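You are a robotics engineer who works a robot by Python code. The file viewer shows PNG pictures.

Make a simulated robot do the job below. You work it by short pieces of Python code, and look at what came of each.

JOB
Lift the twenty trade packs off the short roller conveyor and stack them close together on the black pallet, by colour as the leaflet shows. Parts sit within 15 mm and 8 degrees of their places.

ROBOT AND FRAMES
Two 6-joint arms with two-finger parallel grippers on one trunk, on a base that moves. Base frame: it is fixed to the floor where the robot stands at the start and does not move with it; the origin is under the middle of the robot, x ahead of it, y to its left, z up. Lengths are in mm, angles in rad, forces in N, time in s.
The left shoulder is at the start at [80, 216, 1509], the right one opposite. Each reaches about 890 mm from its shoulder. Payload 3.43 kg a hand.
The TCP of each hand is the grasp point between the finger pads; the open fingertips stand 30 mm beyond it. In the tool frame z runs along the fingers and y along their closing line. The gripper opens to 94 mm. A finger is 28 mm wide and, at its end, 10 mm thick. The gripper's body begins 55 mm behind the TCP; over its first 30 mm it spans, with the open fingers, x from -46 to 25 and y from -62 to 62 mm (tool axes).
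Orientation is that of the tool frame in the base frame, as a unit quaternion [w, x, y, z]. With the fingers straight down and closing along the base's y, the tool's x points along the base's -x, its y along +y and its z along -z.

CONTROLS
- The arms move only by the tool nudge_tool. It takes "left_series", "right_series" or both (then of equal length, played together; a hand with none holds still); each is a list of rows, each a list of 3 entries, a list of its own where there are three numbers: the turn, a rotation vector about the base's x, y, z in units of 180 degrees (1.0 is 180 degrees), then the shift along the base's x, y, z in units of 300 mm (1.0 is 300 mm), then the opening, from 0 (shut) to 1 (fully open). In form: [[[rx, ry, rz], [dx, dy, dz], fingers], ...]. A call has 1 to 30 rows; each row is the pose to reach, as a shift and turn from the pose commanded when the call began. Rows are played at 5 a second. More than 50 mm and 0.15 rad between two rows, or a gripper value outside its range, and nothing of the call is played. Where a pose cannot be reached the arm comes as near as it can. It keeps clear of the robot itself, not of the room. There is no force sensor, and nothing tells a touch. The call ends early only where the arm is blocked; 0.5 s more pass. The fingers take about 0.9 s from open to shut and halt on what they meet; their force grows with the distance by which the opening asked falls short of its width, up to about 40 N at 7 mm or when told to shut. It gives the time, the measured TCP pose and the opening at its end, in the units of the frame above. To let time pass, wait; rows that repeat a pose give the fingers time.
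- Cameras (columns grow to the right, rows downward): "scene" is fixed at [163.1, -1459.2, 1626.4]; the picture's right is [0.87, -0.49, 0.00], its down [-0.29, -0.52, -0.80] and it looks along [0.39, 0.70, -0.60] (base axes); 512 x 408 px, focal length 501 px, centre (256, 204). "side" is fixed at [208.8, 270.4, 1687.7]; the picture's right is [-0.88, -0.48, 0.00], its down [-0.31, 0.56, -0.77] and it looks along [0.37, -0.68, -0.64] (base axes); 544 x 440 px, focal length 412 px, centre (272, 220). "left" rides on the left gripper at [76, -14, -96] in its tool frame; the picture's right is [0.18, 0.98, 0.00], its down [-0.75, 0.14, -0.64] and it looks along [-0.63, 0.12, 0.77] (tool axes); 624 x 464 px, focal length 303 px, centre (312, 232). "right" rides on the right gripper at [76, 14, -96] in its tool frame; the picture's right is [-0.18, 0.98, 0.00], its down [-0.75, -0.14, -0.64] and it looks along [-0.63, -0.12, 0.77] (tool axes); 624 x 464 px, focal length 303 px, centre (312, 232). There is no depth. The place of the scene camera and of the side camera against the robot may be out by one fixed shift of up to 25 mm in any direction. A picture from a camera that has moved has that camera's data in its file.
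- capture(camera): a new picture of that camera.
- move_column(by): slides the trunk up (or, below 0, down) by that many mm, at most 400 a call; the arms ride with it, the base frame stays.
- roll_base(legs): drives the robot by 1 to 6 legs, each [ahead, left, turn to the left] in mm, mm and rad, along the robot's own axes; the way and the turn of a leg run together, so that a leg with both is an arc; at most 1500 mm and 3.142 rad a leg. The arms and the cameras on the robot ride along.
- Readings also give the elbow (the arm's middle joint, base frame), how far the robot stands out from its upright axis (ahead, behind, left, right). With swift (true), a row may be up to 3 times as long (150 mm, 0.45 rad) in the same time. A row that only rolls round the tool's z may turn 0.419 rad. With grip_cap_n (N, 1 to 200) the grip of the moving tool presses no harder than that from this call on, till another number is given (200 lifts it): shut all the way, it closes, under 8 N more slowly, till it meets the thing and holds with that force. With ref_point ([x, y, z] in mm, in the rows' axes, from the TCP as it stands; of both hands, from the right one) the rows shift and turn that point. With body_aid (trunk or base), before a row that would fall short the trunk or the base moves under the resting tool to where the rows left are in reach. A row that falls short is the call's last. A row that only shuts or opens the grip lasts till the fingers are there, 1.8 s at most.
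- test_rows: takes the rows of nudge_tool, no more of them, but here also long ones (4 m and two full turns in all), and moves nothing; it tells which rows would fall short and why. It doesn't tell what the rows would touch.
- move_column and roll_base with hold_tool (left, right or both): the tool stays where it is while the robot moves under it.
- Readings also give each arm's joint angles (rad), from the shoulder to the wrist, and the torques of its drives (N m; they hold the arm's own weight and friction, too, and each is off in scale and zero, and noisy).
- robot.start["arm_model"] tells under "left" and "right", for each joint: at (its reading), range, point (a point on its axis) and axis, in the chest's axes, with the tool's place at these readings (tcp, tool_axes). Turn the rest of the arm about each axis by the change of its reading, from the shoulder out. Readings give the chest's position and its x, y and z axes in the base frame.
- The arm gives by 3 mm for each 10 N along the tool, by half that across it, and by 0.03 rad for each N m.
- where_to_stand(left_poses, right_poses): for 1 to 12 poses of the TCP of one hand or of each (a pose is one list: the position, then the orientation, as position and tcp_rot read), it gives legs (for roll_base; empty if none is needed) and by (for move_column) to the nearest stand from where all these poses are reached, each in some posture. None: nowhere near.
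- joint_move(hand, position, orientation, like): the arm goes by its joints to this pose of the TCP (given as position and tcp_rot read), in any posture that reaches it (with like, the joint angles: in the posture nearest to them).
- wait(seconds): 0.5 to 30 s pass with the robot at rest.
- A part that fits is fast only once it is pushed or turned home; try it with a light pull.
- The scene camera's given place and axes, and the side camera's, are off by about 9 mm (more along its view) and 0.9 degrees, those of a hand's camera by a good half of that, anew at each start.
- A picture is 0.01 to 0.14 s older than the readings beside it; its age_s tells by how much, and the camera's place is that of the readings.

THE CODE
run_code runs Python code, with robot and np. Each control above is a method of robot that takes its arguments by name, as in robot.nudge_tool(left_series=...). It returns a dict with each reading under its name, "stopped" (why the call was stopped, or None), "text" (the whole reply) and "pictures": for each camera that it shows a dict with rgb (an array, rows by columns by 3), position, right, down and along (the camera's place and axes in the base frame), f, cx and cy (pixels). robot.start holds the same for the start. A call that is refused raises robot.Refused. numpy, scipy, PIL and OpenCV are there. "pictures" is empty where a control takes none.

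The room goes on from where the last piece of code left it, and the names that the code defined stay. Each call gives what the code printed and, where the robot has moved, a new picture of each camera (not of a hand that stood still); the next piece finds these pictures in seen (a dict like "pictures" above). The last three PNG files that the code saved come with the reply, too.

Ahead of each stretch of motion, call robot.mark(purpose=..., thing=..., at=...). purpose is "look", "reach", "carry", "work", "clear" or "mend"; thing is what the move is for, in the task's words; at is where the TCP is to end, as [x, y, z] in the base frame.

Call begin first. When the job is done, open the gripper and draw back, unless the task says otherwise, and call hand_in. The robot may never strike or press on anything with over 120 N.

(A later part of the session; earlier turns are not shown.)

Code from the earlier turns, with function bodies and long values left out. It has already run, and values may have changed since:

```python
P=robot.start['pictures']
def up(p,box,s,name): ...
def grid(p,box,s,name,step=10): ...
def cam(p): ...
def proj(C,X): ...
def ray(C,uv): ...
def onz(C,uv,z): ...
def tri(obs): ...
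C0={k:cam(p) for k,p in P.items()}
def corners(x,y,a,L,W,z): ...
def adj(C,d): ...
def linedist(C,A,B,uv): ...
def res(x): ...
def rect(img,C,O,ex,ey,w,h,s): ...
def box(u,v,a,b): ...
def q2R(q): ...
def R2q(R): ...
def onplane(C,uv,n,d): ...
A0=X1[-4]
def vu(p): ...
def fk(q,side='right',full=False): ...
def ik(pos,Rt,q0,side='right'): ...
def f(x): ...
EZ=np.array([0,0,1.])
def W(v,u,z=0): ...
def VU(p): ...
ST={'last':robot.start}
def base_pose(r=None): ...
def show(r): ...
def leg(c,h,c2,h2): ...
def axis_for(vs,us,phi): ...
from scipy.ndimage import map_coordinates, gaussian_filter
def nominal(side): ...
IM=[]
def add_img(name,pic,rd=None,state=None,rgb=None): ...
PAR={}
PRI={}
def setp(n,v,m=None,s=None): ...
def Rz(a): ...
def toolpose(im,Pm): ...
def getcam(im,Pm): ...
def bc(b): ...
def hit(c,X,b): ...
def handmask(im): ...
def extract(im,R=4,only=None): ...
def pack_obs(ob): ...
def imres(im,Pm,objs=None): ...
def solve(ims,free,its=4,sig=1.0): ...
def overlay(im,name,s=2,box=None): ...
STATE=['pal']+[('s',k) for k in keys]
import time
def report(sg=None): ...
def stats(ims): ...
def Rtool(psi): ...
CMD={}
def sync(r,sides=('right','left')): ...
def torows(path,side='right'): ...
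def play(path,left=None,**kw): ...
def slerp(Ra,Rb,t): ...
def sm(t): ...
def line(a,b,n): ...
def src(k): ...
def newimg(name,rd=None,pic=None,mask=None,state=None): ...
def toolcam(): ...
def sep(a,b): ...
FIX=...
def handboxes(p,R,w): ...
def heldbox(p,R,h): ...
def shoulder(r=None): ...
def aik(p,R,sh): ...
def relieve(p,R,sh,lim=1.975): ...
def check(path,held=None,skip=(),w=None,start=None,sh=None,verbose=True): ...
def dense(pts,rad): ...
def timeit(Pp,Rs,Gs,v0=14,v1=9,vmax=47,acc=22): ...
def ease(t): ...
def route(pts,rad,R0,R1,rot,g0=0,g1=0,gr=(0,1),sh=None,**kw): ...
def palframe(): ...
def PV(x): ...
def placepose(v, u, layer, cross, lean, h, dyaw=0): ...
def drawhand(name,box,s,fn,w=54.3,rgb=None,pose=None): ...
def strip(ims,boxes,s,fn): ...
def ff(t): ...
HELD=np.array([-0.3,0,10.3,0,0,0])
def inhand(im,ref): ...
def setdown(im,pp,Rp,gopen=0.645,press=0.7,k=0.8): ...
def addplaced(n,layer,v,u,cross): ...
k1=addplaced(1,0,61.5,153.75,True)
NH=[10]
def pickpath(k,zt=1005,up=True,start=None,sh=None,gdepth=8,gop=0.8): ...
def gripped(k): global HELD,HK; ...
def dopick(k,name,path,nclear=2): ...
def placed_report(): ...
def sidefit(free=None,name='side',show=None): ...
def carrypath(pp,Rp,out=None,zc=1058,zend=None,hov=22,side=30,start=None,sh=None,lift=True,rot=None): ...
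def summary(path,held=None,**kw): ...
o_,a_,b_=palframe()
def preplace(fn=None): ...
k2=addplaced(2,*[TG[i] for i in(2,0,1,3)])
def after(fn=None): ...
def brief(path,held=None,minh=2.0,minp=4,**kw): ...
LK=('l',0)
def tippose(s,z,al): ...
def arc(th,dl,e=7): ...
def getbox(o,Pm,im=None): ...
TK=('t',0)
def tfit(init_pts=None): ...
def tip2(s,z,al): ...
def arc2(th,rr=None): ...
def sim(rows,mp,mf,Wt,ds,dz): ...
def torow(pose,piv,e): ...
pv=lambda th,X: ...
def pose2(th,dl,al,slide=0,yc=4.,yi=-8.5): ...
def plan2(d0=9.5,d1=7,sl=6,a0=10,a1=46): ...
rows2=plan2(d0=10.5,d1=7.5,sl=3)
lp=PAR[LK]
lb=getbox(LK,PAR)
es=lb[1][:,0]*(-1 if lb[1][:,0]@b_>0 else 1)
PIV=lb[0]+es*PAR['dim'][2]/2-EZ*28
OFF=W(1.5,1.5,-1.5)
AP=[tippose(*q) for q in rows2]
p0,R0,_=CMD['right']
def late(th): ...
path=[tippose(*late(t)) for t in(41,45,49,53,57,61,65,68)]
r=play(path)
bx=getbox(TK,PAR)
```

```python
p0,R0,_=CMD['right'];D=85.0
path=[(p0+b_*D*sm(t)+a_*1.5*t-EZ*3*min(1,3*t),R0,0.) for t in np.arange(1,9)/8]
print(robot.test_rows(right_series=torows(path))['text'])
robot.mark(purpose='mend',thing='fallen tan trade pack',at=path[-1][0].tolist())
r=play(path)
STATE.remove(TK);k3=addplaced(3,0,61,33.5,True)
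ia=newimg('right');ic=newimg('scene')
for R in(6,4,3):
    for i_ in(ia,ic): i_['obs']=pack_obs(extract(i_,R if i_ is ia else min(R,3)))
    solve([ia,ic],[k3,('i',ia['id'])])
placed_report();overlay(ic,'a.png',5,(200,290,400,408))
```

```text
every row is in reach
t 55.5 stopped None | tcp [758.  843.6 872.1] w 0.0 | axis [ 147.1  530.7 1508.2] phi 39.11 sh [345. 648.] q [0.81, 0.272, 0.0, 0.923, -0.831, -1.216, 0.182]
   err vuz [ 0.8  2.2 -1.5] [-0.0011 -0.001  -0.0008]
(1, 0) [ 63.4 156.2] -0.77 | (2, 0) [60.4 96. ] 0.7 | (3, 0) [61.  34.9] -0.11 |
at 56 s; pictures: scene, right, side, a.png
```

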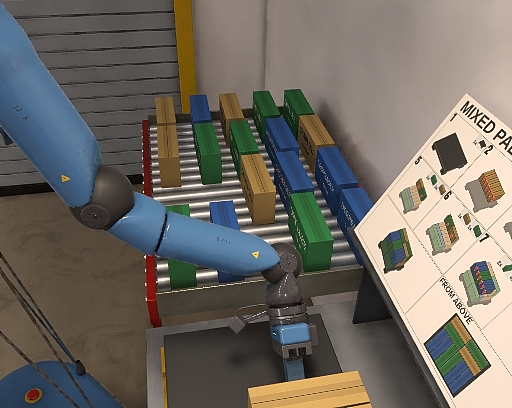

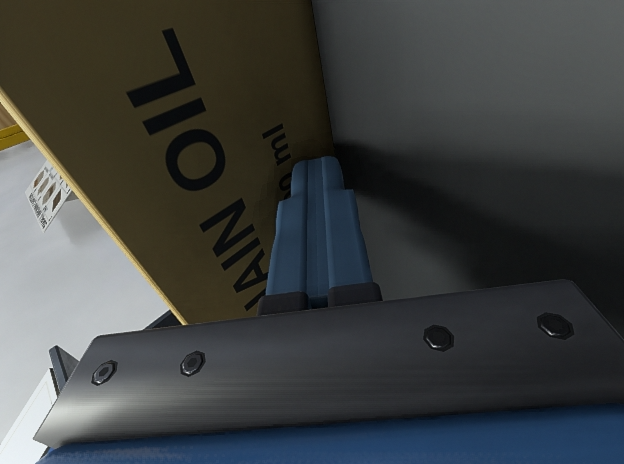

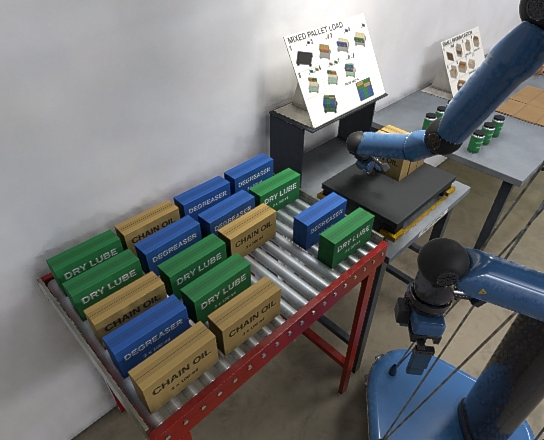

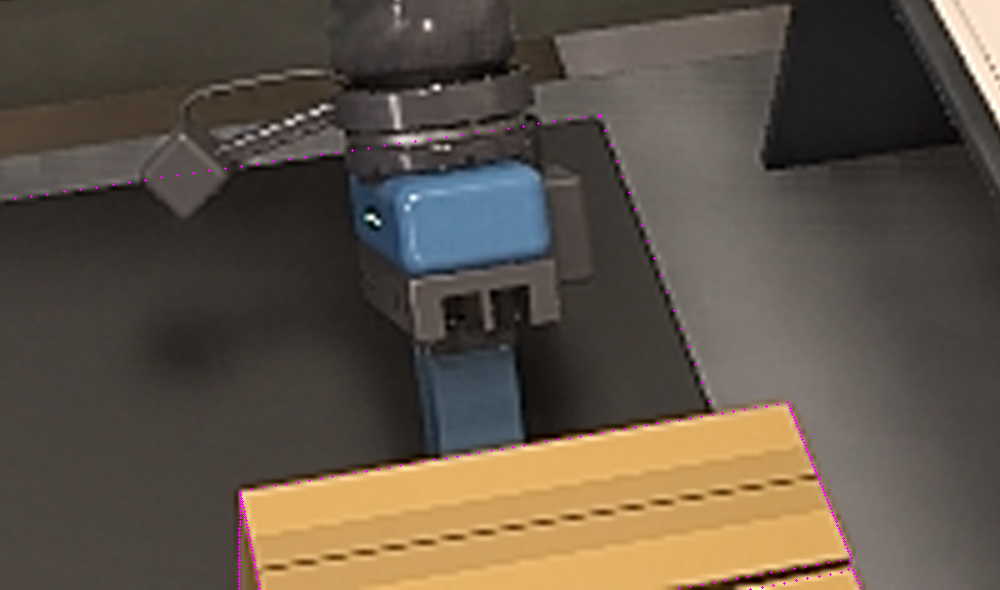

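```python
COL=dict(zip([(c,r_) for r_ in range(4) for c in range(5)],'GBTGB'+'TTTBB'+'TGGBT'+'TBTGG'))
LEGS=[(v,u) for u0,u1,v0 in((473,507,503),(-215,-180,503),(598,642,520)) for v in np.arange(v0,v0+300,15) for u in(u0,(u0+u1)/2,u1)]
LEGS=np.array(LEGS,float)
def baseclear(vs,us,phi):
    c,h=axis_for(vs,us,phi);c=VU(c)[:2];a=np.radians(np.arange(0,360,3.))
    off=np.abs((np.degrees(a)-60+60)%120-60);rr=np.interp(off,[0,10,20,30,45,60],[332,326,308,288,266,256])
    pts=c+np.stack([rr*np.cos(a+np.radians(phi)),-rr*np.sin(a+np.radians(phi))],1)
    d=np.linalg.norm(LEGS[:,None]-pts[None],axis=2).min(1);dl=LEGS-c
    ins=np.linalg.norm(dl,axis=1)<np.interp((np.degrees(np.arctan2(-dl[:,1],dl[:,0]))-phi)%360,np.degrees(a),rr)
    return np.where(ins,-d,d).min()
PHI=37
stands=np.array([(v,u) for v in(345,365,385,405,425,445,465) for u in range(-40,660,20) if baseclear(v,u,PHI)>(28 if v==345 else 45)],float)
print(len(stands),{v:(stands[stands[:,0]==v][:,1].min(),stands[stands[:,0]==v][:,1].max()) for v in set(stands[:,0])},baseclear(345,648,39.1),baseclear(345,450,37))
def okat(wv,wu,wz,Dm=667):
    dv=wv-stands[:,0];du=wu-stands[:,1];return (np.sqrt(dv**2+du**2+(1508.7-wz)**2)<Dm)&(np.degrees(np.arctan2(du,dv))+PHI<103)
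TGT={'T4':('T',760,786,1122),'T5':('T',760,725,1122),'T6':('T',760,663,1122),'BR':('B',587,956,1122),'BL':('B',587,772,1122),'GR':('G',526,956,1122),'GL':('G',526,772,1122),
'5R':('G',822,956,1218),'5L':('T',822,772,1218),'6R':('T',711,956,1220),'6L':('G',711,772,1220),'F1':('B',638,1017,1218),'F2':('B',638,906,1220),'F3':('G',638,845,1220),'F4':('G',638,784,1220),'F5':('B',638,722,1220),'F6':('B',638,661,1220)}
def planseq(orders,cur,left):
    Dm=np.linalg.norm(stands[:,None]-stands[None],axis=2);MC=np.where(Dm>0,2.5+Dm/200,0);pc={}
    for k in left:
        v,u,_=VU(src(k)[0]);pc[k]=np.where(okat(v,u,1111),0,np.where(okat(v,u,1111+135),1.8,np.where(okat(v,u,1111+190),2.6,1e3)))
    best=None;d0=np.linalg.norm(stands-cur,axis=1)
    for order in orders:
        S={frozenset():(np.where(d0<12,0,1e3),None)};hist=[]
        for t in order:
            tc=np.where(okat(*TGT[t][1:]),0,1e3);S2={}
            for used,(c,_) in S.items():
                M=c[:,None]+MC;a0=M.argmin(0);c1=M.min(0)
                for k in left:
                    if k in used or COL[k]!=TGT[t][0]: continue
                    M2=(c1+pc[k])[:,None]+MC*1.05;a1=M2.argmin(0);c2=M2.min(0)+tc;u2=used|{k}
                    if u2 not in S2: S2[u2]=(np.full(len(stands),1e9),[None]*len(stands))
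                    for i in np.where(c2<S2[u2][0])[0]: S2[u2][0][i]=c2[i];S2[u2][1][i]=(k,a1[i],a0[a1[i]])
            S=S2;hist.append(S)
        (used,(c,_)),=S.items();i=c.argmin();tot=c[i];seq=[]
        for t,S in zip(order[::-1],hist[::-1]):
            k,ip,i0=S[used][1][i];seq.append((t,k,stands[ip],pc[k][ip],stands[i]));used=used-{k};i=i0
        if best is None or tot<best[0]: best=(tot,seq[::-1])
    print(best[0])
    for q in best[1]: print(*q)
stands=np.vstack([stands,[345,648]])
orders=[['T4','T5','T6',*a,*b,*c,*d,'F1','F2','F3','F4','F5','F6'] for a in(('BL','BR'),('BR','BL')) for b in(('GL','GR'),('GR','GL')) for c in(('5L','5R'),('5R','5L')) for d in(('6L','6R'),('6R','6L'))]
t0=time.time();planseq(orders,np.array([345,648.]),[o[1] for o in STATE if o[0]=='s']);print(time.time()-t0)
```

```text
128 {np.float64(385.0): (np.float64(40.0), np.float64(380.0)), np.float64(425.0): (np.float64(100.0), np.float64(360.0)), np.float64(365.0): (np.float64(0.0), np.float64(420.0)), np.float64(465.0): (np.float64(140.0), np.float64(340.0)), np.float64(405.0): (np.float64(60.0), np.float64(360.0)), np.float64(345.0): (np.float64(-40.0), np.float64(640.0)), np.float64(445.0): (np.float64(120.0), np.float64(340.0))} 53.18180971594401 48.93951378443128
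46.808438021296446
T4 (0, 3) [465. 340.] 0.0 [465. 340.]
T5 (2, 3) [465. 340.] 1.8 [465. 340.]
T6 (4, 2) [465. 340.] 2.6 [465. 340.]
BR (3, 2) [465. 340.] 0.0 [345. 480.]
BL (1, 3) [365. 280.] 0.0 [365. 280.]
GL (3, 3) [465. 160.] 0.0 [345. 600.]
GR (0, 0) [345. 600.] 0.0 [345. 600.]
5R (3, 0) [345. 600.] 1.8 [345. 600.]
5L (0, 2) [345. 520.] 0.0 [345. 520.]
6L (1, 2) [345. 520.] 1.8 [345. 520.]
6R (2, 1) [345. 520.] 0.0 [345. 520.]
F1 (1, 0) [345. 520.] 0.0 [345. 520.]
F2 (3, 1) [385. 380.] 0.0 [385. 380.]
F3 (2, 2) [385. 380.] 0.0 [385. 380.]
F4 (4, 3) [465. 180.] 2.6 [425. 320.]
F5 (4, 0) [425. 320.] 1.8 [425. 320.]
F6 (4, 1) [425. 320.] 1.8 [425. 320.]
131.15435409545898
at 56 s; pictures: none, as the robot has not moved
```

```python
ps=robot.capture(camera='side')['pictures']['side'];pc_=robot.capture(camera='scene')['pictures']['scene']
grid(ps,(320,190,544,440),4,'a.png',20);grid(pc_,(0,200,180,408),4,'b.png',20)
grid(P['side'],(400,300,544,440),5,'c.png',20)
```

```text
at 56 s; pictures: a.png, b.png, c.png
```

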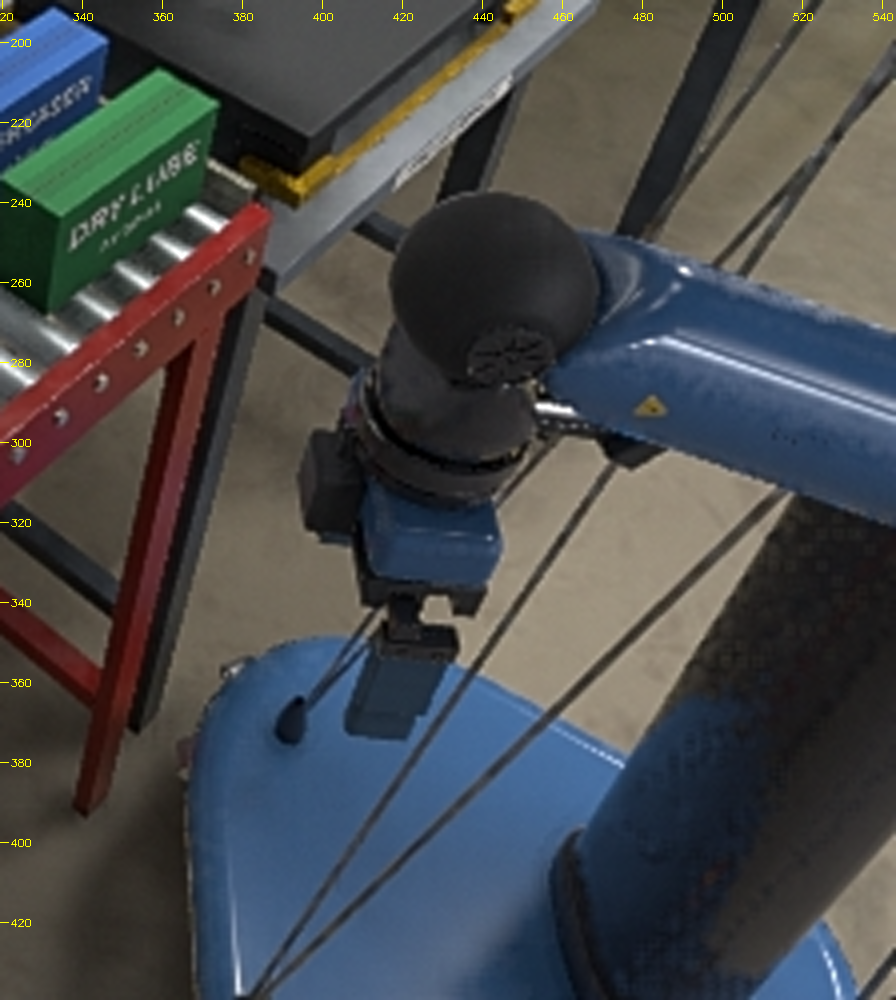

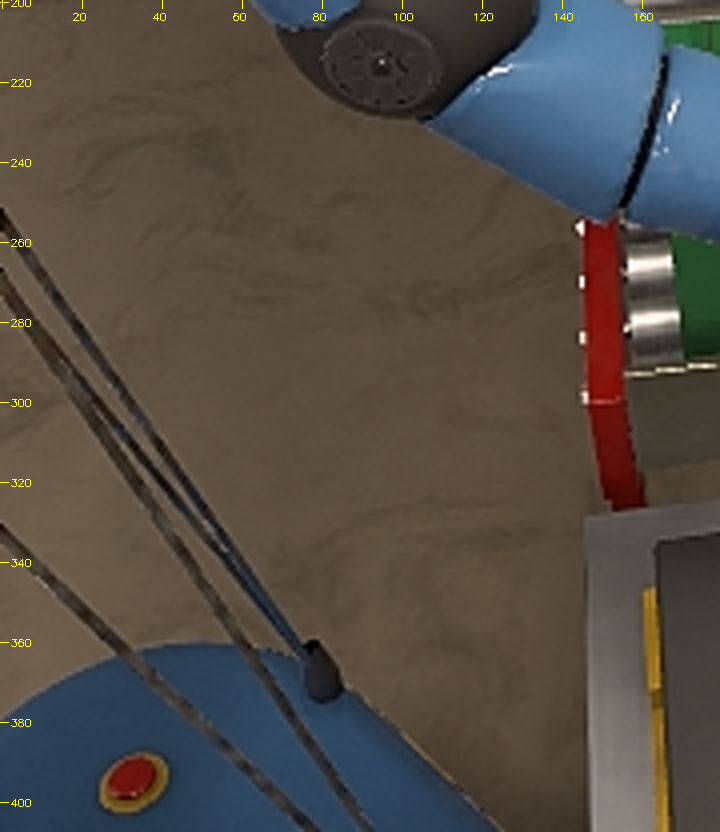

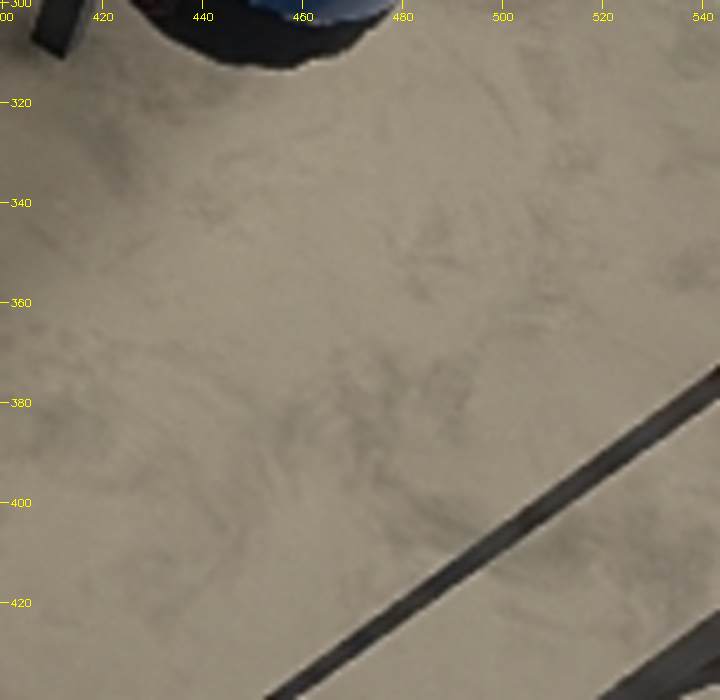

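```python
c,h=base_pose()
def inrobot(name,now):
    C=adj(C0[name],PAR[name])
    if now: C=dict(C);C['c']=Rz(-h)@(C['c']-c*[1,1,0]);C['R']=C['R']@Rz(h)
    return C
S0,S1,D0,D1=inrobot('scene',0),inrobot('scene',1),inrobot('side',0),inrobot('side',1)
aR=tri([(S0,(67.5,323)),(D1,(392.5,372))]);aL=tri([(S0,(72,266)),(S1,(80.5,371)),(D1,(381,443))]);print(aR,aL)
def plane(C,a,b): n=np.cross(ray(C,a),ray(C,b));return n/np.linalg.norm(n)
for nm,a,n1,n2s in(('L',aL,[plane(S1,(76,364),(0,252)),plane(S1,(76,364),(0,268))],[plane(D1,(384,439),(473,306)),plane(D1,(384,439),(515,313))]),('R',aR,[plane(S0,(63,314),(0,200)),plane(S0,(63,314),(0,236))],[plane(D1,(396,366),(525,190)),plane(D1,(396,366),(520,232))])):
    for i,x_ in enumerate(n1):
        for j,y_ in enumerate(n2s):
            d=np.cross(x_,y_);d/=d[2];print(nm,i,j,[(a+d*(z-a[2])).round() for z in(760,1200)])
zp=aR[2]-15
for uv in[(367,375),(372,362),(385,353),(403,349),(435,356),(470,377),(367,400),(370,438)]:
    p=onz(D1,uv,zp-20);print(np.degrees(np.arctan2(p[1],p[0])).round(),np.hypot(p[0],p[1]).round(),end=' | ')
Cd=adj(C0['side'],PAR['side'])
print('\nconv leg',VU(onz(Cd,(342.5,393.5),0)).round(),VU(onz(Cd,(346,390.5),0)).round(),VU(onz(Cd,(339,391),0)).round(),'table leg',VU(onz(Cd,(355,373.5),0)).round(),VU(onz(Cd,(359,369),0)).round())
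print('left leg',VU(onz(getcam(IM[4],PAR),(892/2.7,40+15/2.7),0)).round())
```

```text
[ 147.91794057 -160.18776957  280.61146248] [216.24532003 102.22927794 290.27969558]
L 0 0 [array([131.,  45., 760.]), array([  51.,   -8., 1200.])]
L 0 1 [array([145., 138., 760.]), array([  79.,  171., 1200.])]
L 1 0 [array([112.,  18., 760.]), array([  14.,  -60., 1200.])]
L 1 1 [array([122., 115., 760.]), array([  33.,  126., 1200.])]
R 0 0 [array([  84., -130.,  760.]), array([  24., -102., 1200.])]
R 0 1 [array([ 78., -91., 760.]), array([  14.,  -27., 1200.])]
R 1 0 [array([  39., -193.,  760.]), array([ -61., -224., 1200.])]
R 1 1 [array([  28., -151.,  760.]), array([ -83., -142., 1200.])]
-33.0 285.0 | -45.0 304.0 | -58.0 307.0 | -73.0 301.0 | -97.0 274.0 | -127.0 246.0 | -14.0 250.0 | 17.0 250.0 | 
conv leg [509. 499.   0.] [507. 520.   0.] [527. 497.   0.] table leg [529. 611.   0.] [530. 642.  -0.]
left leg [ 507. -186.    0.]
at 56 s; pictures: none, as the robot has not moved
```

```python
LEGS=np.array([(v,u) for u0,u1,v0 in((485,520,505),(-215,-175,503),(600,642,525)) for v in np.arange(v0,v0+300,15) for u in(u0,(u0+u1)/2,u1)],float)
st_=[(v,u,p) for v,p in((348,37),(380,27),(410,27),(440,27),(465,27),(465,40)) for u in range(100,640,20) if baseclear(v,u,p)>(30 if v==348 else 45) and (v!=348 or u>=380) and (p!=40 or u<240)]+[(345,648,39)]
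st_=np.array(st_,float);stands=st_[:,:2].copy();PHI=st_[:,2];stands[PHI==40,0]+=0.1
print(len(stands),{v:(stands[stands[:,0]==v][:,1].min(),stands[stands[:,0]==v][:,1].max()) for v in set(stands[:,0])})
t0=time.time();planseq(orders,np.array([345,648.]),[o[1] for o in STATE if o[0]=='s']);print(time.time()-t0)
```

```text
63 {np.float64(465.0): (np.float64(240.0), np.float64(340.0)), np.float64(465.1): (np.float64(140.0), np.float64(220.0)), np.float64(348.0): (np.float64(380.0), np.float64(620.0)), np.float64(440.0): (np.float64(200.0), np.float64(360.0)), np.float64(345.0): (np.float64(648.0), np.float64(648.0)), np.float64(410.0): (np.float64(140.0), np.float64(380.0)), np.float64(380.0): (np.float64(100.0), np.float64(400.0))}
40.90076454864868
T4 (0, 3) [465. 340.] 0.0 [465. 340.]
T5 (2, 3) [465. 340.] 1.8 [465. 340.]
T6 (4, 2) [465. 340.] 2.6 [465. 340.]
BL (1, 3) [465. 340.] 0.0 [465. 340.]
BR (3, 2) [465. 340.] 0.0 [348. 480.]
GL (1, 2) [380. 380.] 0.0 [380. 380.]
GR (2, 2) [380. 380.] 0.0 [348. 600.]
5R (0, 0) [348. 600.] 0.0 [348. 600.]
5L (0, 2) [348. 520.] 0.0 [348. 520.]
6L (3, 0) [348. 520.] 1.8 [348. 520.]
6R (2, 1) [348. 520.] 0.0 [348. 520.]
F1 (1, 0) [348. 520.] 0.0 [348. 520.]
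F2 (3, 1) [348. 520.] 1.8 [348. 520.]
F3 (4, 3) [465.1 180. ] 2.6 [465. 280.]
F4 (3, 3) [465. 280.] 1.8 [465. 280.]
F5 (4, 0) [465. 280.] 1.8 [465. 280.]
F6 (4, 1) [465. 280.] 1.8 [465. 280.]
60.44744825363159
at 56 s; pictures: none, as the robot has not moved
```

```python
def curstand():
    s,h=shoulder();return np.array([*VU(s)[:2],np.degrees(h-A0)])
def basepath(way):
    pts=[curstand()]+[np.array(w,float) for w in way];legs=[];poses=[]
    for a,b in zip(pts[:-1],pts[1:]):
        c1,h1=axis_for(*a);c2,h2=axis_for(*b);L=leg(c1,h1,c2,h2);legs.append(L)
        for t in np.linspace(0,1,13)[1:]:
            th=L[2]*t;poses.append((c1+Rz(h1+th/2)@np.array([L[0],L[1],0])*t*np.sinc(th/2/np.pi),h1+th))
    cl=[baseclear(*VU(c+Rz(h)@[79.7,-215.5,0])[:2],np.degrees(h-A0)) for c,h in poses]
    return legs,poses,np.array(cl)
def tonow(pose,stand):
    # where a pose wanted at the stand lies now, riding with the robot
    c2,h2=axis_for(*stand);c1,h1=base_pose();c1=c1*[1,1,0];Q=Rz(h1-h2);return (c1+Q@(pose[0]-c2),Q@pose[1],*pose[2:])
def ride(pose,poses,held=None):
    c1,h1=base_pose();c1=c1*[1,1,0];Wb=dict(FIX);Wb.update({o:getbox(o,PAR) for o in STATE});best=(999,None)
    for c,h in poses:
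        Q=Rz(h-h1);p=c+Q@(pose[0]-c1);R=Q@pose[1]
        for b in handboxes(p,R,max(54,pose[2]*94))+([heldbox(p,R,held)] if held is not None else []):
            for o,wb in Wb.items():
                if np.linalg.norm(b[0]-wb[0])<np.linalg.norm(b[2])+np.linalg.norm(wb[2])+80:
                    d=sep(b,wb)
                    if d<best[0]: best=(round(d),o)
    return best
def drive(way):
    legs,poses,cl=basepath(way);assert cl.min()>25,cl
    r0_=ST['last'];r=robot.roll_base(legs=legs);ST['last']=r;show(r)
    if r['stopped']: print(r['text']);sync(r);raise RuntimeError('base stopped')
    resync();return r
def resync():
    r=ST['last'];sync(r,('left',));im=newimg('right');IM.pop();del PAR[('i',im['id'])]
    CMD['right']=[im['pt']-OFF,im['Rt'],CMD['right'][2]]
GD=-16
SA=(465,340,27);way=[(358,375,27),SA]
legs,poses,cl=basepath(way);print(legs,cl.round())
top,dy=src((0,3));hov=tonow((top+EZ*85,Rtool(dy-np.pi/2),0.8),SA);print(VU(hov[0]))
p0,R0,_=CMD['right']
path=route([p0,p0-b_*45+EZ*40,W(690,690,1003),W(590,400,1005),hov[0]],[(30,30),(70,90),(120,120)],R0,hov[1],(0.7,3.8),0,.8,(2,3.5))
summary(path);print(ride(path[-1],poses))
c,h=base_pose();lp_=c*[1,1,0]+Rz(h)@[270,400,1021];n=len(path);left=line(CMD['left'],(lp_,CMD['left'][1],1.0),9);left+=[left[-1]]*(n-9)
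print(robot.test_rows(right_series=torows(path),left_series=torows(left,'left'))['text'])
```

```text
[[205.50777794929482, 238.64338460520307, -0.21127261497449523], [111.22736557903947, -17.391755125538694, 0.0]] [46. 42. 38. 37. 36. 36. 39. 44. 50. 61. 72. 85. 81. 77. 73. 70. 68. 65.
 64. 63. 61. 61. 60. 60.]
[ 360.86662541  154.88661117 1006.40568576]
0 [757. 825. 888.] st 22 0.0 tilt 44.3 g 0.0 q6 1.30 D 628 j1 0.76 hand -10.2 (p,3,0)
1 [755. 803. 907.] st 29 0.05 tilt 43.5 g 0.0 q6 1.37 D 608 j1 0.72 hand 8.5 (p,3,0)
2 [749. 786. 923.] st 24 0.13 tilt 41.1 g 0.0 q6 1.41 D 582 j1 0.69 hand 27.2 (p,3,0)
3 [735. 762. 942.] st 33 0.13 tilt 38.5 g 0.0 q6 1.47 D 549 j1 0.65 hand 47.0 (p,3,0)
4 [721. 739. 961.] st 33 0.13 tilt 35.8 g 0.0 q6 1.53 D 517 j1 0.61 hand 70.0 (p,3,0)
5 [707. 715. 978.] st 32 0.13 tilt 32.9 g 0.0 q6 1.59 D 488 j1 0.57 hand 92.2 pal
6 [693. 686. 991.] st 35 0.13 tilt 29.9 g 0.0 q6 1.65 D 464 j1 0.50 hand 107.9 pal
7 [ 677.  649. 1000.] st 41 0.13 tilt 26.7 g 0.06 q6 1.72 D 446 j1 0.41 hand 113.6 stop
8 [ 661.  607. 1004.] st 45 0.12 tilt 23.8 g 0.15 q6 1.77 D 437 j1 0.29 hand 51.8 (s,(1,0))
9 [ 647.  564. 1004.] st 45 0.11 tilt 21.2 g 0.23 q6 1.82 D 436 j1 0.17 hand 42.3 (s,(0,0))
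10 [ 632.  521. 1004.] st 45 0.1 tilt 18.6 g 0.31 q6 1.86 D 438 j1 0.06 hand 41.1 (s,(0,0))
11 [ 616.  479. 1004.] st 45 0.1 tilt 16.0 g 0.39 q6 1.89 D 444 j1 -0.05 hand 42.8 (s,(0,0))
12 [ 597.  438. 1005.] st 45 0.1 tilt 13.4 g 0.47 q6 1.90 D 451 j1 -0.16 hand 44.5 (s,(0,0))
13 [ 574.  399. 1005.] st 45 0.09 tilt 11.0 g 0.54 q6 1.92 D 459 j1 -0.26 hand 46.4 (s,(0,0))
14 [ 549.  361. 1005.] st 45 0.09 tilt 8.6 g 0.62 q6 1.92 D 468 j1 -0.35 hand 51.5 (s,(0,0))
15 [ 520.  326. 1005.] st 45 0.08 tilt 6.5 g 0.69 q6 1.91 D 479 j1 -0.45 hand 58.2 (s,(0,0))
16 [ 490.  293. 1006.] st 45 0.07 tilt 4.5 g 0.77 q6 1.90 D 491 j1 -0.54 hand 153.9 conv
17 [ 459.  260. 1006.] st 45 0.07 tilt 2.7 g 0.8 q6 1.88 D 506 j1 -0.62 hand 156.6 conv
18 [ 428.  227. 1006.] st 45 0.06 tilt 1.0 g 0.8 q6 1.85 D 524 j1 -0.70 hand 156.8 conv
19 [ 397.  194. 1006.] st 45 0.04 tilt 0.0 g 0.8 q6 1.81 D 545 j1 -0.77 hand 156.2 conv
20 [ 372.  167. 1006.] st 37 0.0 tilt 0.0 g 0.8 q6 1.78 D 566 j1 -0.83 hand 156.3 conv
21 [ 361.  155. 1006.] st 16 0.0 tilt 0.0 g 0.8 q6 1.76 D 576 j1 -0.86 hand 156.4 conv

(55, ('s', (1, 3)))
left hand would fall short: row 5, 6, 7, 8, 9, 10, 11, 12, 13, 14, 15, 16, 17, 18, 19, 20, 21, 22 (row 5: the arm would meet the robot's body; short by 6.0 mm and 0.0 rad; another posture of the arm reaches the last pose; with body_aid the robot looks for a place from which the rows are in reach)
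at 56 s; pictures: scene, side
```

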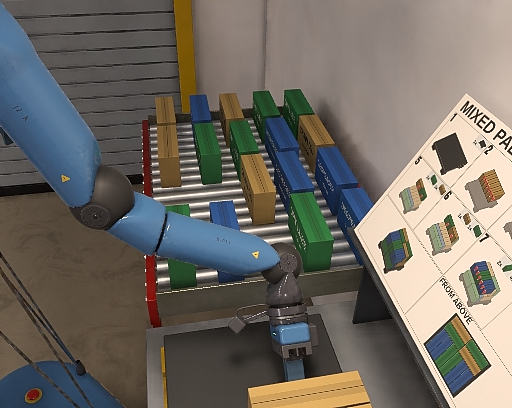

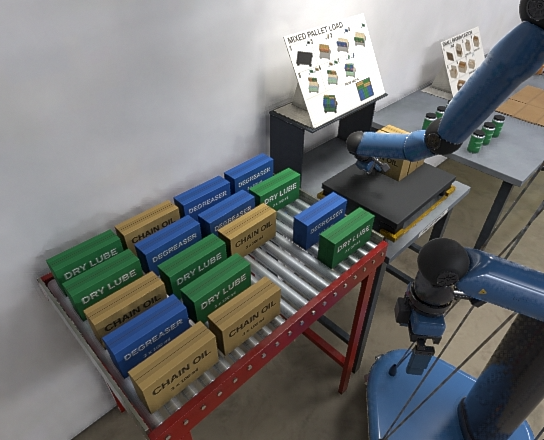

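```python
for xy in((300,450),(320,470),(330,500),(210,215)):
    lp_=c*[1,1,0]+Rz(h)@[*xy,1021];left=line(CMD['left'],(lp_,CMD['left'][1],1.0),10);left+=[left[-1]]*(n-10)
    print(xy,robot.test_rows(right_series=torows(path),left_series=torows(left,'left'))['text'][:200])
```

```text
(300, 450) every row is in reach
(320, 470) every row is in reach
(330, 500) every row is in reach
(210, 215) every row is in reach
at 56 s; pictures: scene, side
```

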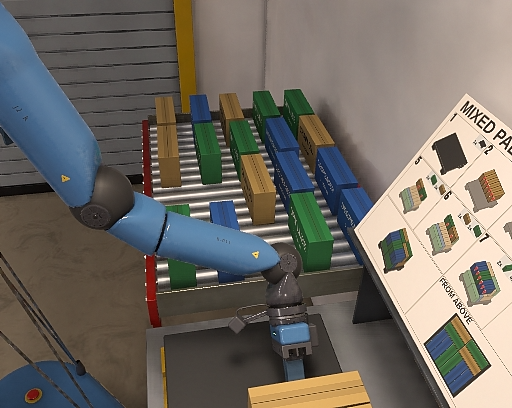

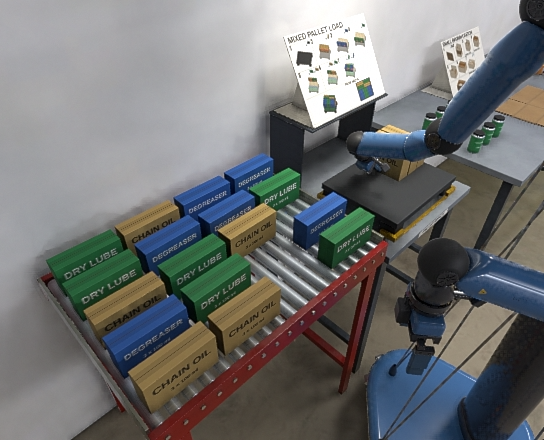

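```python
lp_=c*[1,1,0]+Rz(h)@[310,460,1021];left=line(CMD['left'],(lp_,CMD['left'][1],1.0),10);left+=[left[-1]]*(n-10)
robot.mark(purpose='reach',thing='tan trade pack',at=(top+EZ*GD).tolist())
r=play(path,left)
OFF=W(1,1.3,-1.8)
r=drive(way);print(curstand(),baseclear(*curstand()))
```

```text
t 60.8 stopped None | tcp [ 362.7  157.9 1004. ] w 75.1 | axis [ 146.9  530.3 1508.2] phi 39.11 sh [345. 647.] q [-0.853, 0.389, 0.0, 1.368, 0.0, -1.756, -0.251]
   err vuz [ 1.9  3.  -2.4] [-0.      0.     -0.0018]
t 64.9 stopped None | tcp [ 581.8 -138.4 1004.4] w 75.1 | axis [ 293.7  180.1 1507.9] phi 26.91 sh [462. 336.] q [-0.852, 0.391, 0.0, 1.367, 0.0, -1.756, -0.253]
[462.31830715 336.18598772  26.91133563] 64.35339374181736
at 65 s; pictures: scene, right, left, side
```

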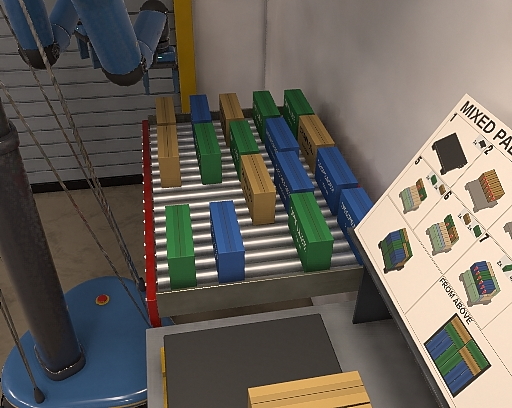

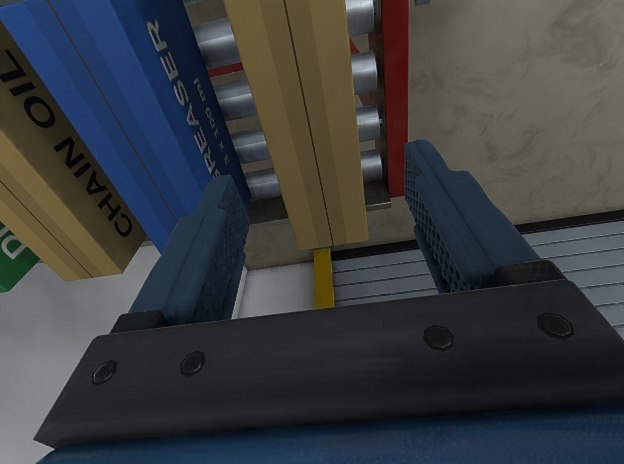

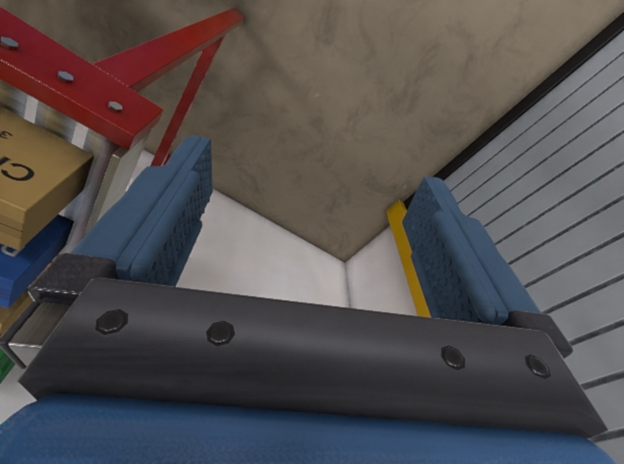

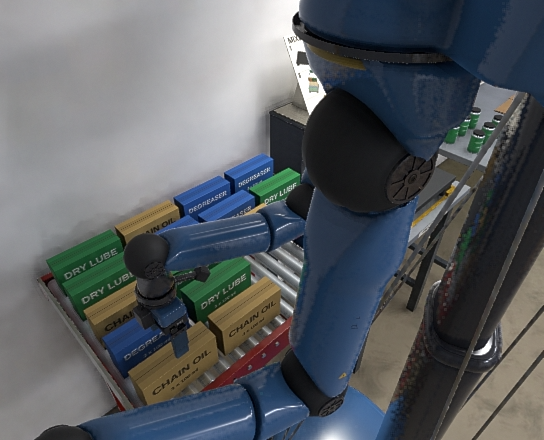

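```python
def locate(k=None,R0=6):
    im=newimg('right');fr=[('i',im['id'])]
    if k: PRI[('s',k)]=(PAR[('s',k)].copy(),np.array([1.5,1.5,.01]));fr.append(('s',k));old=PAR[('s',k)].copy()
    for R in(R0,3):
        im['obs']=pack_obs(extract(im,R));solve([im],fr,its=3)
    rv=np.concatenate(list(imres(im,PAR).values()))
    print('pose corr',VU(PAR[('i',im['id'])][:3]).round(1),'fit',len(rv),np.median(np.abs(rv)).round(2),(np.abs(rv)<1).mean().round(2),*(('pack moved',VU([*(PAR[('s',k)]-old)[:2],0]).round(1)) if k else ()))
    return im
def godown(k,im,gop=0.8):
    top,dy=src(k);pt,Rt=toolpose(im,PAR);p0,R0,_=CMD['right'];p1=top+EZ*GD+(p0-pt);R1=Rtool(dy-np.pi/2)
    path=route([p0,[*p1[:2],min(p0[2]-5,p1[2]+60)],p1],[(15,15)],R0,R1,(0,1),gop,gop)
    return path+[(p1,R1,0.0)]
def gripped(k):
    global HELD,HK
    w=ST['last']['right_gripper_width'];assert 48<w<60,w
    im=newimg('right');STATE.remove(('s',k));NH[0]+=1;HK=NH[0]
    top,dy=src(k);hh=(top-im['pt'])@im['Rt'];setp(('h',HK),[hh[0],0,hh[2]+2,0,0,0],s=[.1,.7,3,.01,.01,.01]);inhand(im,HK)
    pt,Rt=toolpose(im,PAR);hh=(top-pt)@Rt;h=PAR[('h',HK)]
    HELD=np.array([hh[0],0,hh[2],0,0,h[5]]);print('HELD',HELD.round(3),'lateral',hh[1].round(1))
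im=locate((0,3));path=godown((0,3),im);brief(path)
r=dopick((0,3),'tan',path)
```

```text
pose corr [-1.6 -0.7  0.5] fit 104 0.16 0.96 pack moved [-0.2 -0.3  0. ]
rows 5 Dmax 631.0 j1 -0.85 -0.85 tiltmax 0.1 hand [35, 9, 9, 9, -1]
t 67.9 stopped None | tcp [ 584.7 -134.9  905.1] w 58.9 | axis [ 291.9  181.3 1508.8] phi 26.92 sh [461. 337.] q [-0.843, 0.417, 0.0, 1.011, 0.002, -1.428, -0.262]
   err vuz [ 0.4  4.5 -1.6] [ 0.0012 -0.0016 -0.002 ]
held [ -2.695  -0.203 -14.277   0.      0.     -0.   ] pose corr [-1.5 -0.4  0.3]
HELD [ -2.27    0.    -16.127   0.      0.     -0.   ] lateral -0.6
at 68 s; pictures: scene, right, side
```

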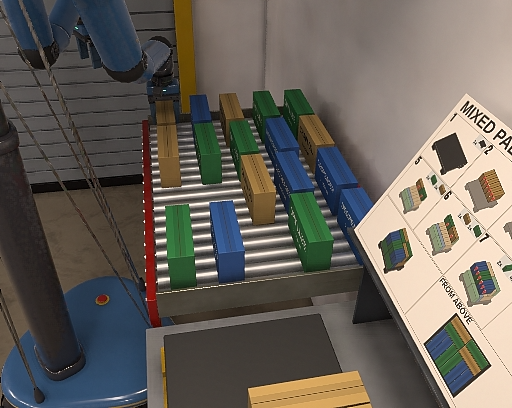

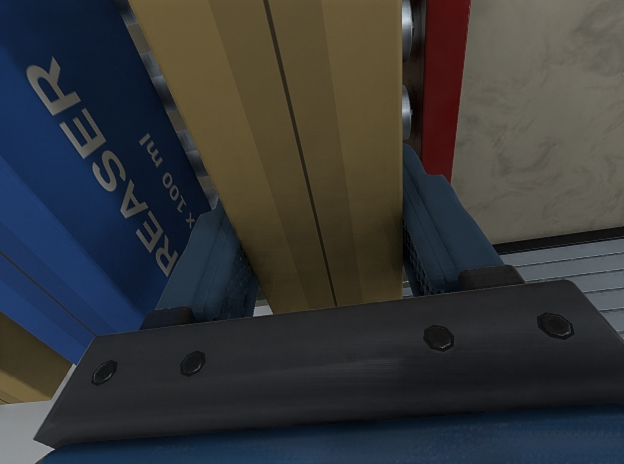

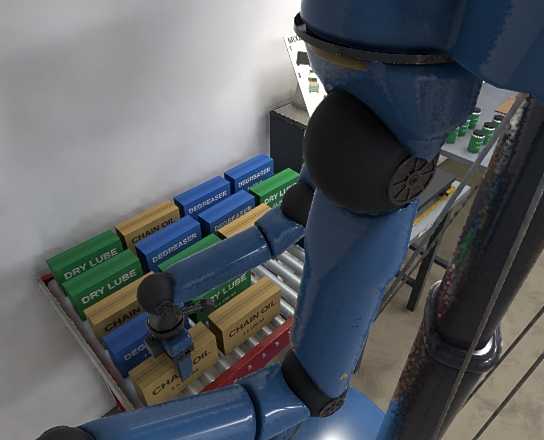

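```python
_hb=handboxes
def handboxes(p,R,w): return _hb(p,R,max(w,58.9))
LEAN=np.radians(11);GO=0.675
def carrypath(pp,Rp,out=None,zc=1036,zend=None,hov=24,side=32,start=None,sh=None,lift=True,rot=None,via=(),**kw):
    p0,R0,_=start or CMD['right'];out=np.zeros(3) if out is None else out
    p3=pp-Rp[:,2]*hov+out*2-OFF;zend=zend or pp[2]+90
    p2=pp+EZ*(zend-pp[2])+out*side;n=len(via);kw=dict(dict(vmax=49,acc=19),**kw)
    if lift: return route([p0,[*p0[:2],zc],*via,p2,p3],[(22,45)]+[(200,200)]*n+[(85,50)],R0,Rp,rot or(1.0,2.0+n),sh=sh,**kw)
    return route([p0,*via,p2,p3],[(200,200)]*n+[(85,50)],R0,Rp,rot or(0,1.0+n),sh=sh,**kw)
TG=(61.3,-26.5,0,True,LEAN);pp,Rp=placepose(*TG,HELD)
path=carrypath(pp,Rp,-b_,via=[W(725,380,1036)]);summary(path,HELD)
```

```text
0 [ 584. -139.  928.] st 22 0.0 tilt 0.0 g 0.0 q6 1.50 D 620 j1 -0.85 hand 35.6 (s,(1,3)) pack 15.1 conv
1 [ 584. -139.  968.] st 40 0.0 tilt 0.0 g 0.0 q6 1.64 D 596 j1 -0.85 hand 35.6 (s,(1,3)) pack 20.8 (s,(0,2))
2 [ 584. -139. 1007.] st 39 0.0 tilt 0.0 g 0.0 q6 1.76 D 575 j1 -0.85 hand 40.6 (s,(1,3)) pack 20.8 (s,(0,2))
3 [ 586. -132. 1029.] st 23 0.0 tilt 0.0 g 0.0 q6 1.83 D 558 j1 -0.84 hand 66.6 (s,(1,3)) pack 16.9 (s,(0,2))
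4 [ 595.  -99. 1036.] st 35 0.04 tilt 0.3 g 0.0 q6 1.90 D 530 j1 -0.80 hand 81.9 (s,(1,3)) pack 28.6 (s,(0,2))
5 [ 608.  -53. 1036.] st 48 0.05 tilt 0.7 g 0.0 q6 1.94 D 497 j1 -0.75 hand 84.9 (s,(1,3)) pack 31.8 (s,(1,3))
6 [ 620.   -6. 1036.] st 48 0.06 tilt 1.2 g 0.0 q6 1.97 D 465 j1 -0.68 hand 83.8 (s,(0,2)) pack 31.5 (s,(0,2))
7 [ 633.   40. 1036.] st 48 0.07 tilt 1.8 g 0.0 q6 1.97 D 434 j1 -0.59 hand 83.4 (s,(0,2)) pack 31.0 (s,(0,2))
8 [ 646.   87. 1036.] st 48 0.07 tilt 2.4 g 0.0 q6 1.97 D 408 j1 -0.49 hand 82.9 (s,(0,2)) pack 30.7 (s,(0,2))
9 [ 658.  133. 1036.] st 48 0.07 tilt 2.9 g 0.0 q6 1.97 D 388 j1 -0.37 hand 82.8 (s,(0,2)) pack 30.5 (s,(1,2))
10 [ 671.  180. 1036.] st 48 0.08 tilt 3.4 g 0.0 q6 1.97 D 374 j1 -0.22 hand 83.1 (s,(0,2)) pack 29.0 (s,(1,2))
11 [ 683.  227. 1036.] st 48 0.08 tilt 4.0 g 0.0 q6 1.97 D 365 j1 -0.05 hand 89.6 (s,(2,1)) pack 27.4 (s,(1,2))
12 [ 694.  273. 1035.] st 48 0.09 tilt 4.6 g 0.0 q6 1.95 D 360 j1 0.14 hand 89.3 (s,(2,1)) pack 26.8 (s,(1,2))
13 [ 704.  321. 1034.] st 48 0.09 tilt 5.3 g 0.0 q6 1.93 D 360 j1 0.33 hand 88.6 (s,(2,1)) pack 27.9 (s,(2,1))
14 [ 713.  368. 1033.] st 48 0.09 tilt 5.9 g 0.0 q6 1.91 D 366 j1 0.51 hand 79.7 (s,(1,0)) pack 24.7 (s,(2,1))
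15 [ 721.  415. 1031.] st 48 0.1 tilt 6.6 g 0.0 q6 1.90 D 377 j1 0.69 hand 75.1 (s,(1,0)) pack 21.2 (s,(2,1))
16 [ 728.  463. 1029.] st 48 0.1 tilt 7.3 g 0.0 q6 1.88 D 393 j1 0.84 hand 72.4 (s,(1,0)) pack 22.1 (s,(1,0))
17 [ 734.  511. 1026.] st 48 0.1 tilt 8.0 g 0.0 q6 1.86 D 413 j1 0.97 hand 69.6 (s,(1,0)) pack 19.6 (s,(1,0))
18 [ 739.  559. 1023.] st 48 0.1 tilt 8.6 g 0.0 q6 1.83 D 437 j1 1.08 hand 66.5 (s,(1,0)) pack 16.5 (s,(1,0))
19 [ 743.  606. 1020.] st 48 0.1 tilt 9.2 g 0.0 q6 1.79 D 464 j1 1.18 hand 62.8 (s,(1,0)) pack 26.8 (s,(1,0))
20 [ 747.  654. 1016.] st 48 0.09 tilt 9.8 g 0.0 q6 1.75 D 494 j1 1.25 hand 81.0 shelf pack 41.7 shelf
21 [ 751.  702. 1013.] st 48 0.08 tilt 10.3 g 0.0 q6 1.70 D 526 j1 1.32 hand 83.9 shelf pack 39.0 shelf
22 [ 754.  750. 1006.] st 48 0.1 tilt 10.9 g 0.0 q6 1.62 D 563 j1 1.38 hand 76.0 (p,3,0) pack 37.7 shelf
23 [757. 791. 986.] st 46 0.02 tilt 11.0 g 0.0 q6 1.49 D 603 j1 1.42 hand 40.7 (p,3,0) pack 35.8 shelf
24 [757. 807. 957.] st 33 0.0 tilt 11.0 g 0.0 q6 1.37 D 630 j1 1.44 hand 18.6 (p,3,0) pack 19.7 (p,3,0)
25 [757. 813. 942.] st 16 0.0 tilt 11.0 g 0.0 q6 1.30 D 642 j1 1.44 hand 13.1 (p,3,0) pack 14.2 (p,3,0)
at 68 s; pictures: none, as the robot has not moved
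```

```python
def docarry(name,path,fn=None):
    brief(path,HELD);robot.mark(purpose='carry',thing=name+' trade pack',at=pp.tolist())
    r=play(path);assert r['right_gripper_width']>50,'lost'
    return preplace(fn)
path=carrypath(pp,Rp,-b_,via=[W(725,380,1038)],zend=pp[2]+99)
im=docarry('tan',path,'a.png')
```

```text
rows 26 Dmax 642.0 j1 -0.85 1.44 tiltmax 11.0 hand [35, 35, 40, 67, 81, 85, 84, 84, 83, 83, 84, 91, 91, 90, 81, 78, 75, 73, 71, 68, 83, 89, 73, 42, 18, 13] pack [15, 20, 20, 16, 28, 32, 32, 31, 31, 31, 30, 28, 28, 29, 27, 24, 25, 23, 21, 32, 41, 38, 37, 32, 19, 14]
t 73.6 stopped None | tcp [756.1 815.  938.8] w 58.9 | axis [ 291.9  182.4 1508.2] phi 26.92 sh [461. 338.] q [1.447, 0.543, 0.0, 0.902, -0.11, -1.286, -0.965]
   err vuz [-0.6  2.2 -3.4] [ 0.0012 -0.0018  0.0052]
held [-2.6950e+00 -5.7200e-01 -1.3621e+01  2.0000e-03 -3.0000e-03 -4.0000e-03] pose corr [-0.3  0.9 -0.1] fit 66 0.27 0.85
(1, 0) [ 63.7 155.8] -0.59 | (2, 0) [60.4 94.8] 0.46 | (3, 0) [61.  38.3] -0.88 |
at 74 s; pictures: scene, right, side, a.png
```

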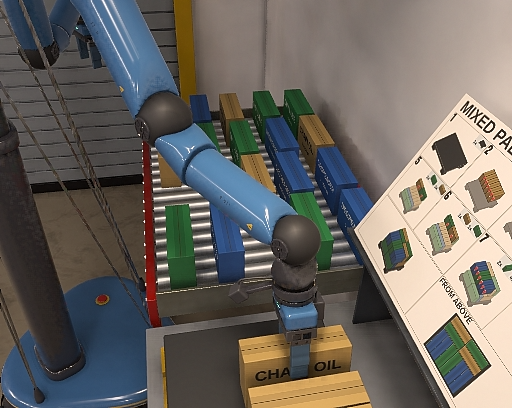

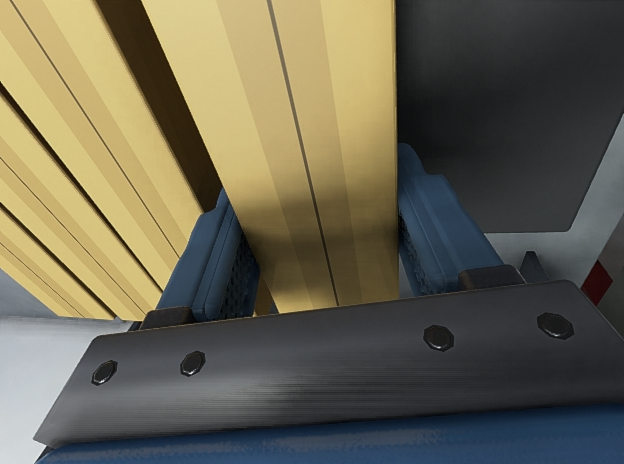

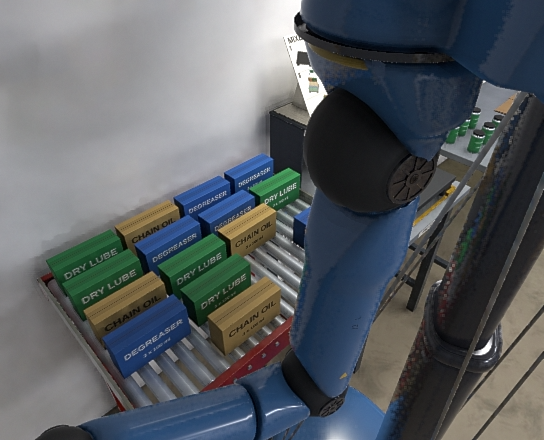

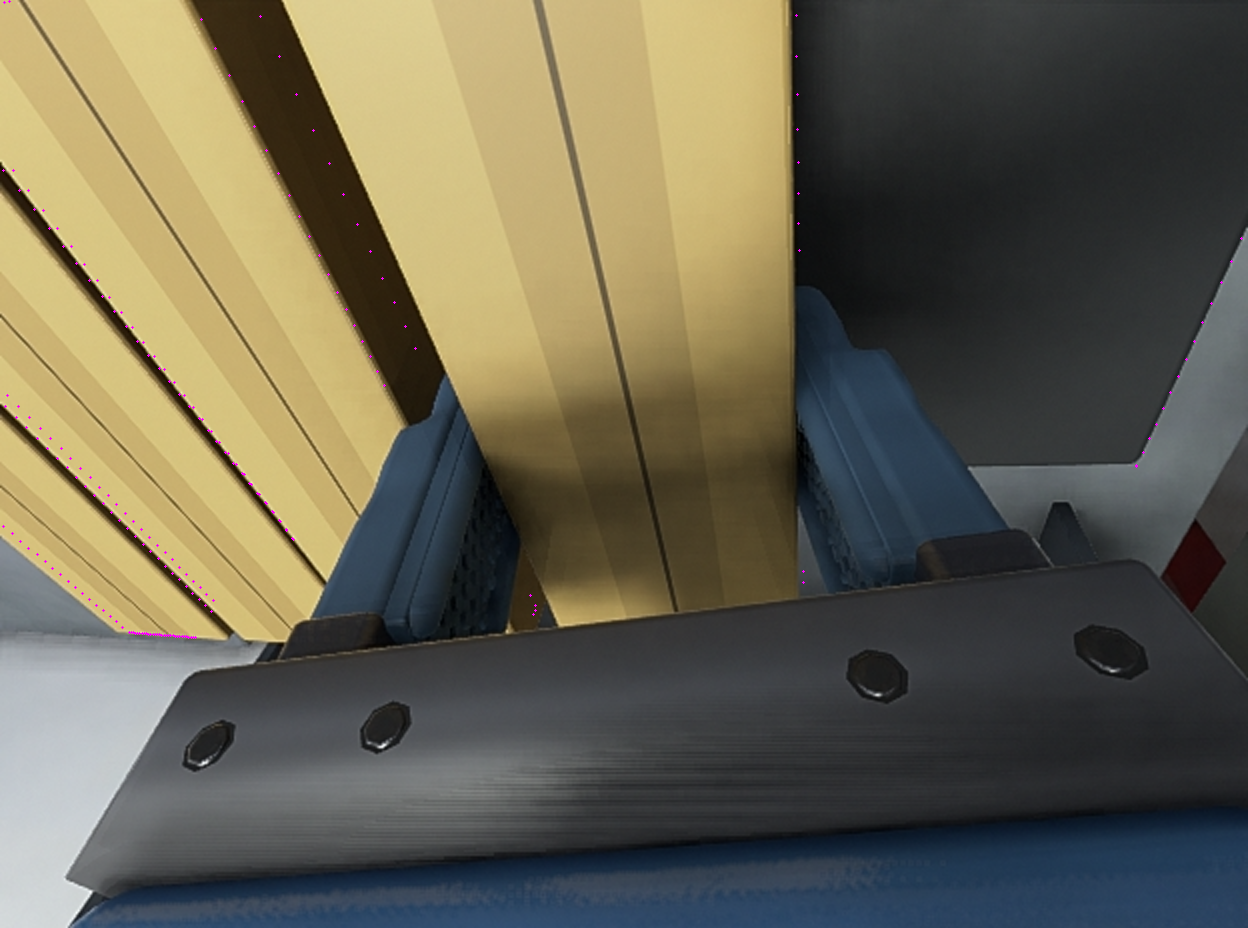

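```python
def heldfit(im,h0):
    # scan the picture rows for the two long edges and the seam of the held pack
    C=toolcam();g=im['g'];best=None;L,Wd,H=PAR['dim']
    def score(h):
        b=heldbox(np.zeros(3),np.eye(3),h);s=0
        for sg in(-1,1):
            X=b[0]+b[1][:,2]*H/2+sg*b[1][:,0]*Wd/2+np.linspace(22,68,24)[:,None]*b[1][:,1]*np.sign(b[1][0,1]);uv=proj(C,X)-.5;ok=uv[:,1]>1
            d=np.stack([map_coordinates(g[...,c],[uv[ok,1],uv[ok,0]+1.2],order=1)-map_coordinates(g[...,c],[uv[ok,1],uv[ok,0]-1.2],order=1) for c in range(3)],1)
            s+=np.minimum(np.linalg.norm(d,axis=1),60).mean()
        return s
    for z in np.arange(h0[2]-4,h0[2]+24,.7):
        for y in np.arange(-3,3.1,.5):
            for ry in(-.06,-.03,0,.03,.06):
                h=np.array([h0[0],y,z,0,ry,h0[5]]);s=score(h)
                if best is None or s>best[0]: best=(s,h)
    return best[1]
h1=heldfit(im,PAR[('h',HK)]);print(h1)
hk=im['state'][-1];setp(hk,h1,s=[.1,2,5,.01,.1,.02])
for k,v in((k1,(62.5,156,-.5)),(k2,(61,95.5,.6)),(k3,(61,35,-.1))):
    B=o_+a_*v[0]+b_*v[1];setp(k,[B[0],B[1],PAR['pal'][2]+np.pi/2+np.radians(v[2])],s=[1.5,1.5,.015])
PAR[('i',im['id'])][:]=0
for R in(5,3,2):
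    im['obs']=pack_obs(extract(im,R));solve([im],[hk,('i',im['id']),k1,k2,k3],its=3)
print(PAR[hk].round(3),'at grip',PAR[('h',HK)].round(3),VU(PAR[('i',im['id'])][:3]));placed_report();overlay(im,'a.png')
ic=newimg('scene',state=im['state']);ic['pt'],ic['Rt']=toolpose(im,PAR);overlay(ic,'b.png',5,(200,280,400,408));IM.pop()
print(ST['last']['right_joint torques'])
```

```text
[-2.69529956e+00 -5.00000000e-01 -7.77715417e+00  0.00000000e+00
  0.00000000e+00 -3.83838748e-04]
[-2.695e+00 -2.950e-01 -7.690e+00 -0.000e+00  5.000e-03 -0.000e+00] at grip [ -2.695  -0.203 -14.277   0.      0.     -0.   ] [-0.30483008  0.57732335 -0.65781061]
(1, 0) [ 62.9 154.5] 0.2 | (2, 0) [61.  93.8] 0.07 | (3, 0) [61.7 37.5] -0.78 | 
[0.36, 17.23, -0.13, 8.43, -0.29, 0.24, -0.02]
at 74 s; pictures: a.png, b.png
```

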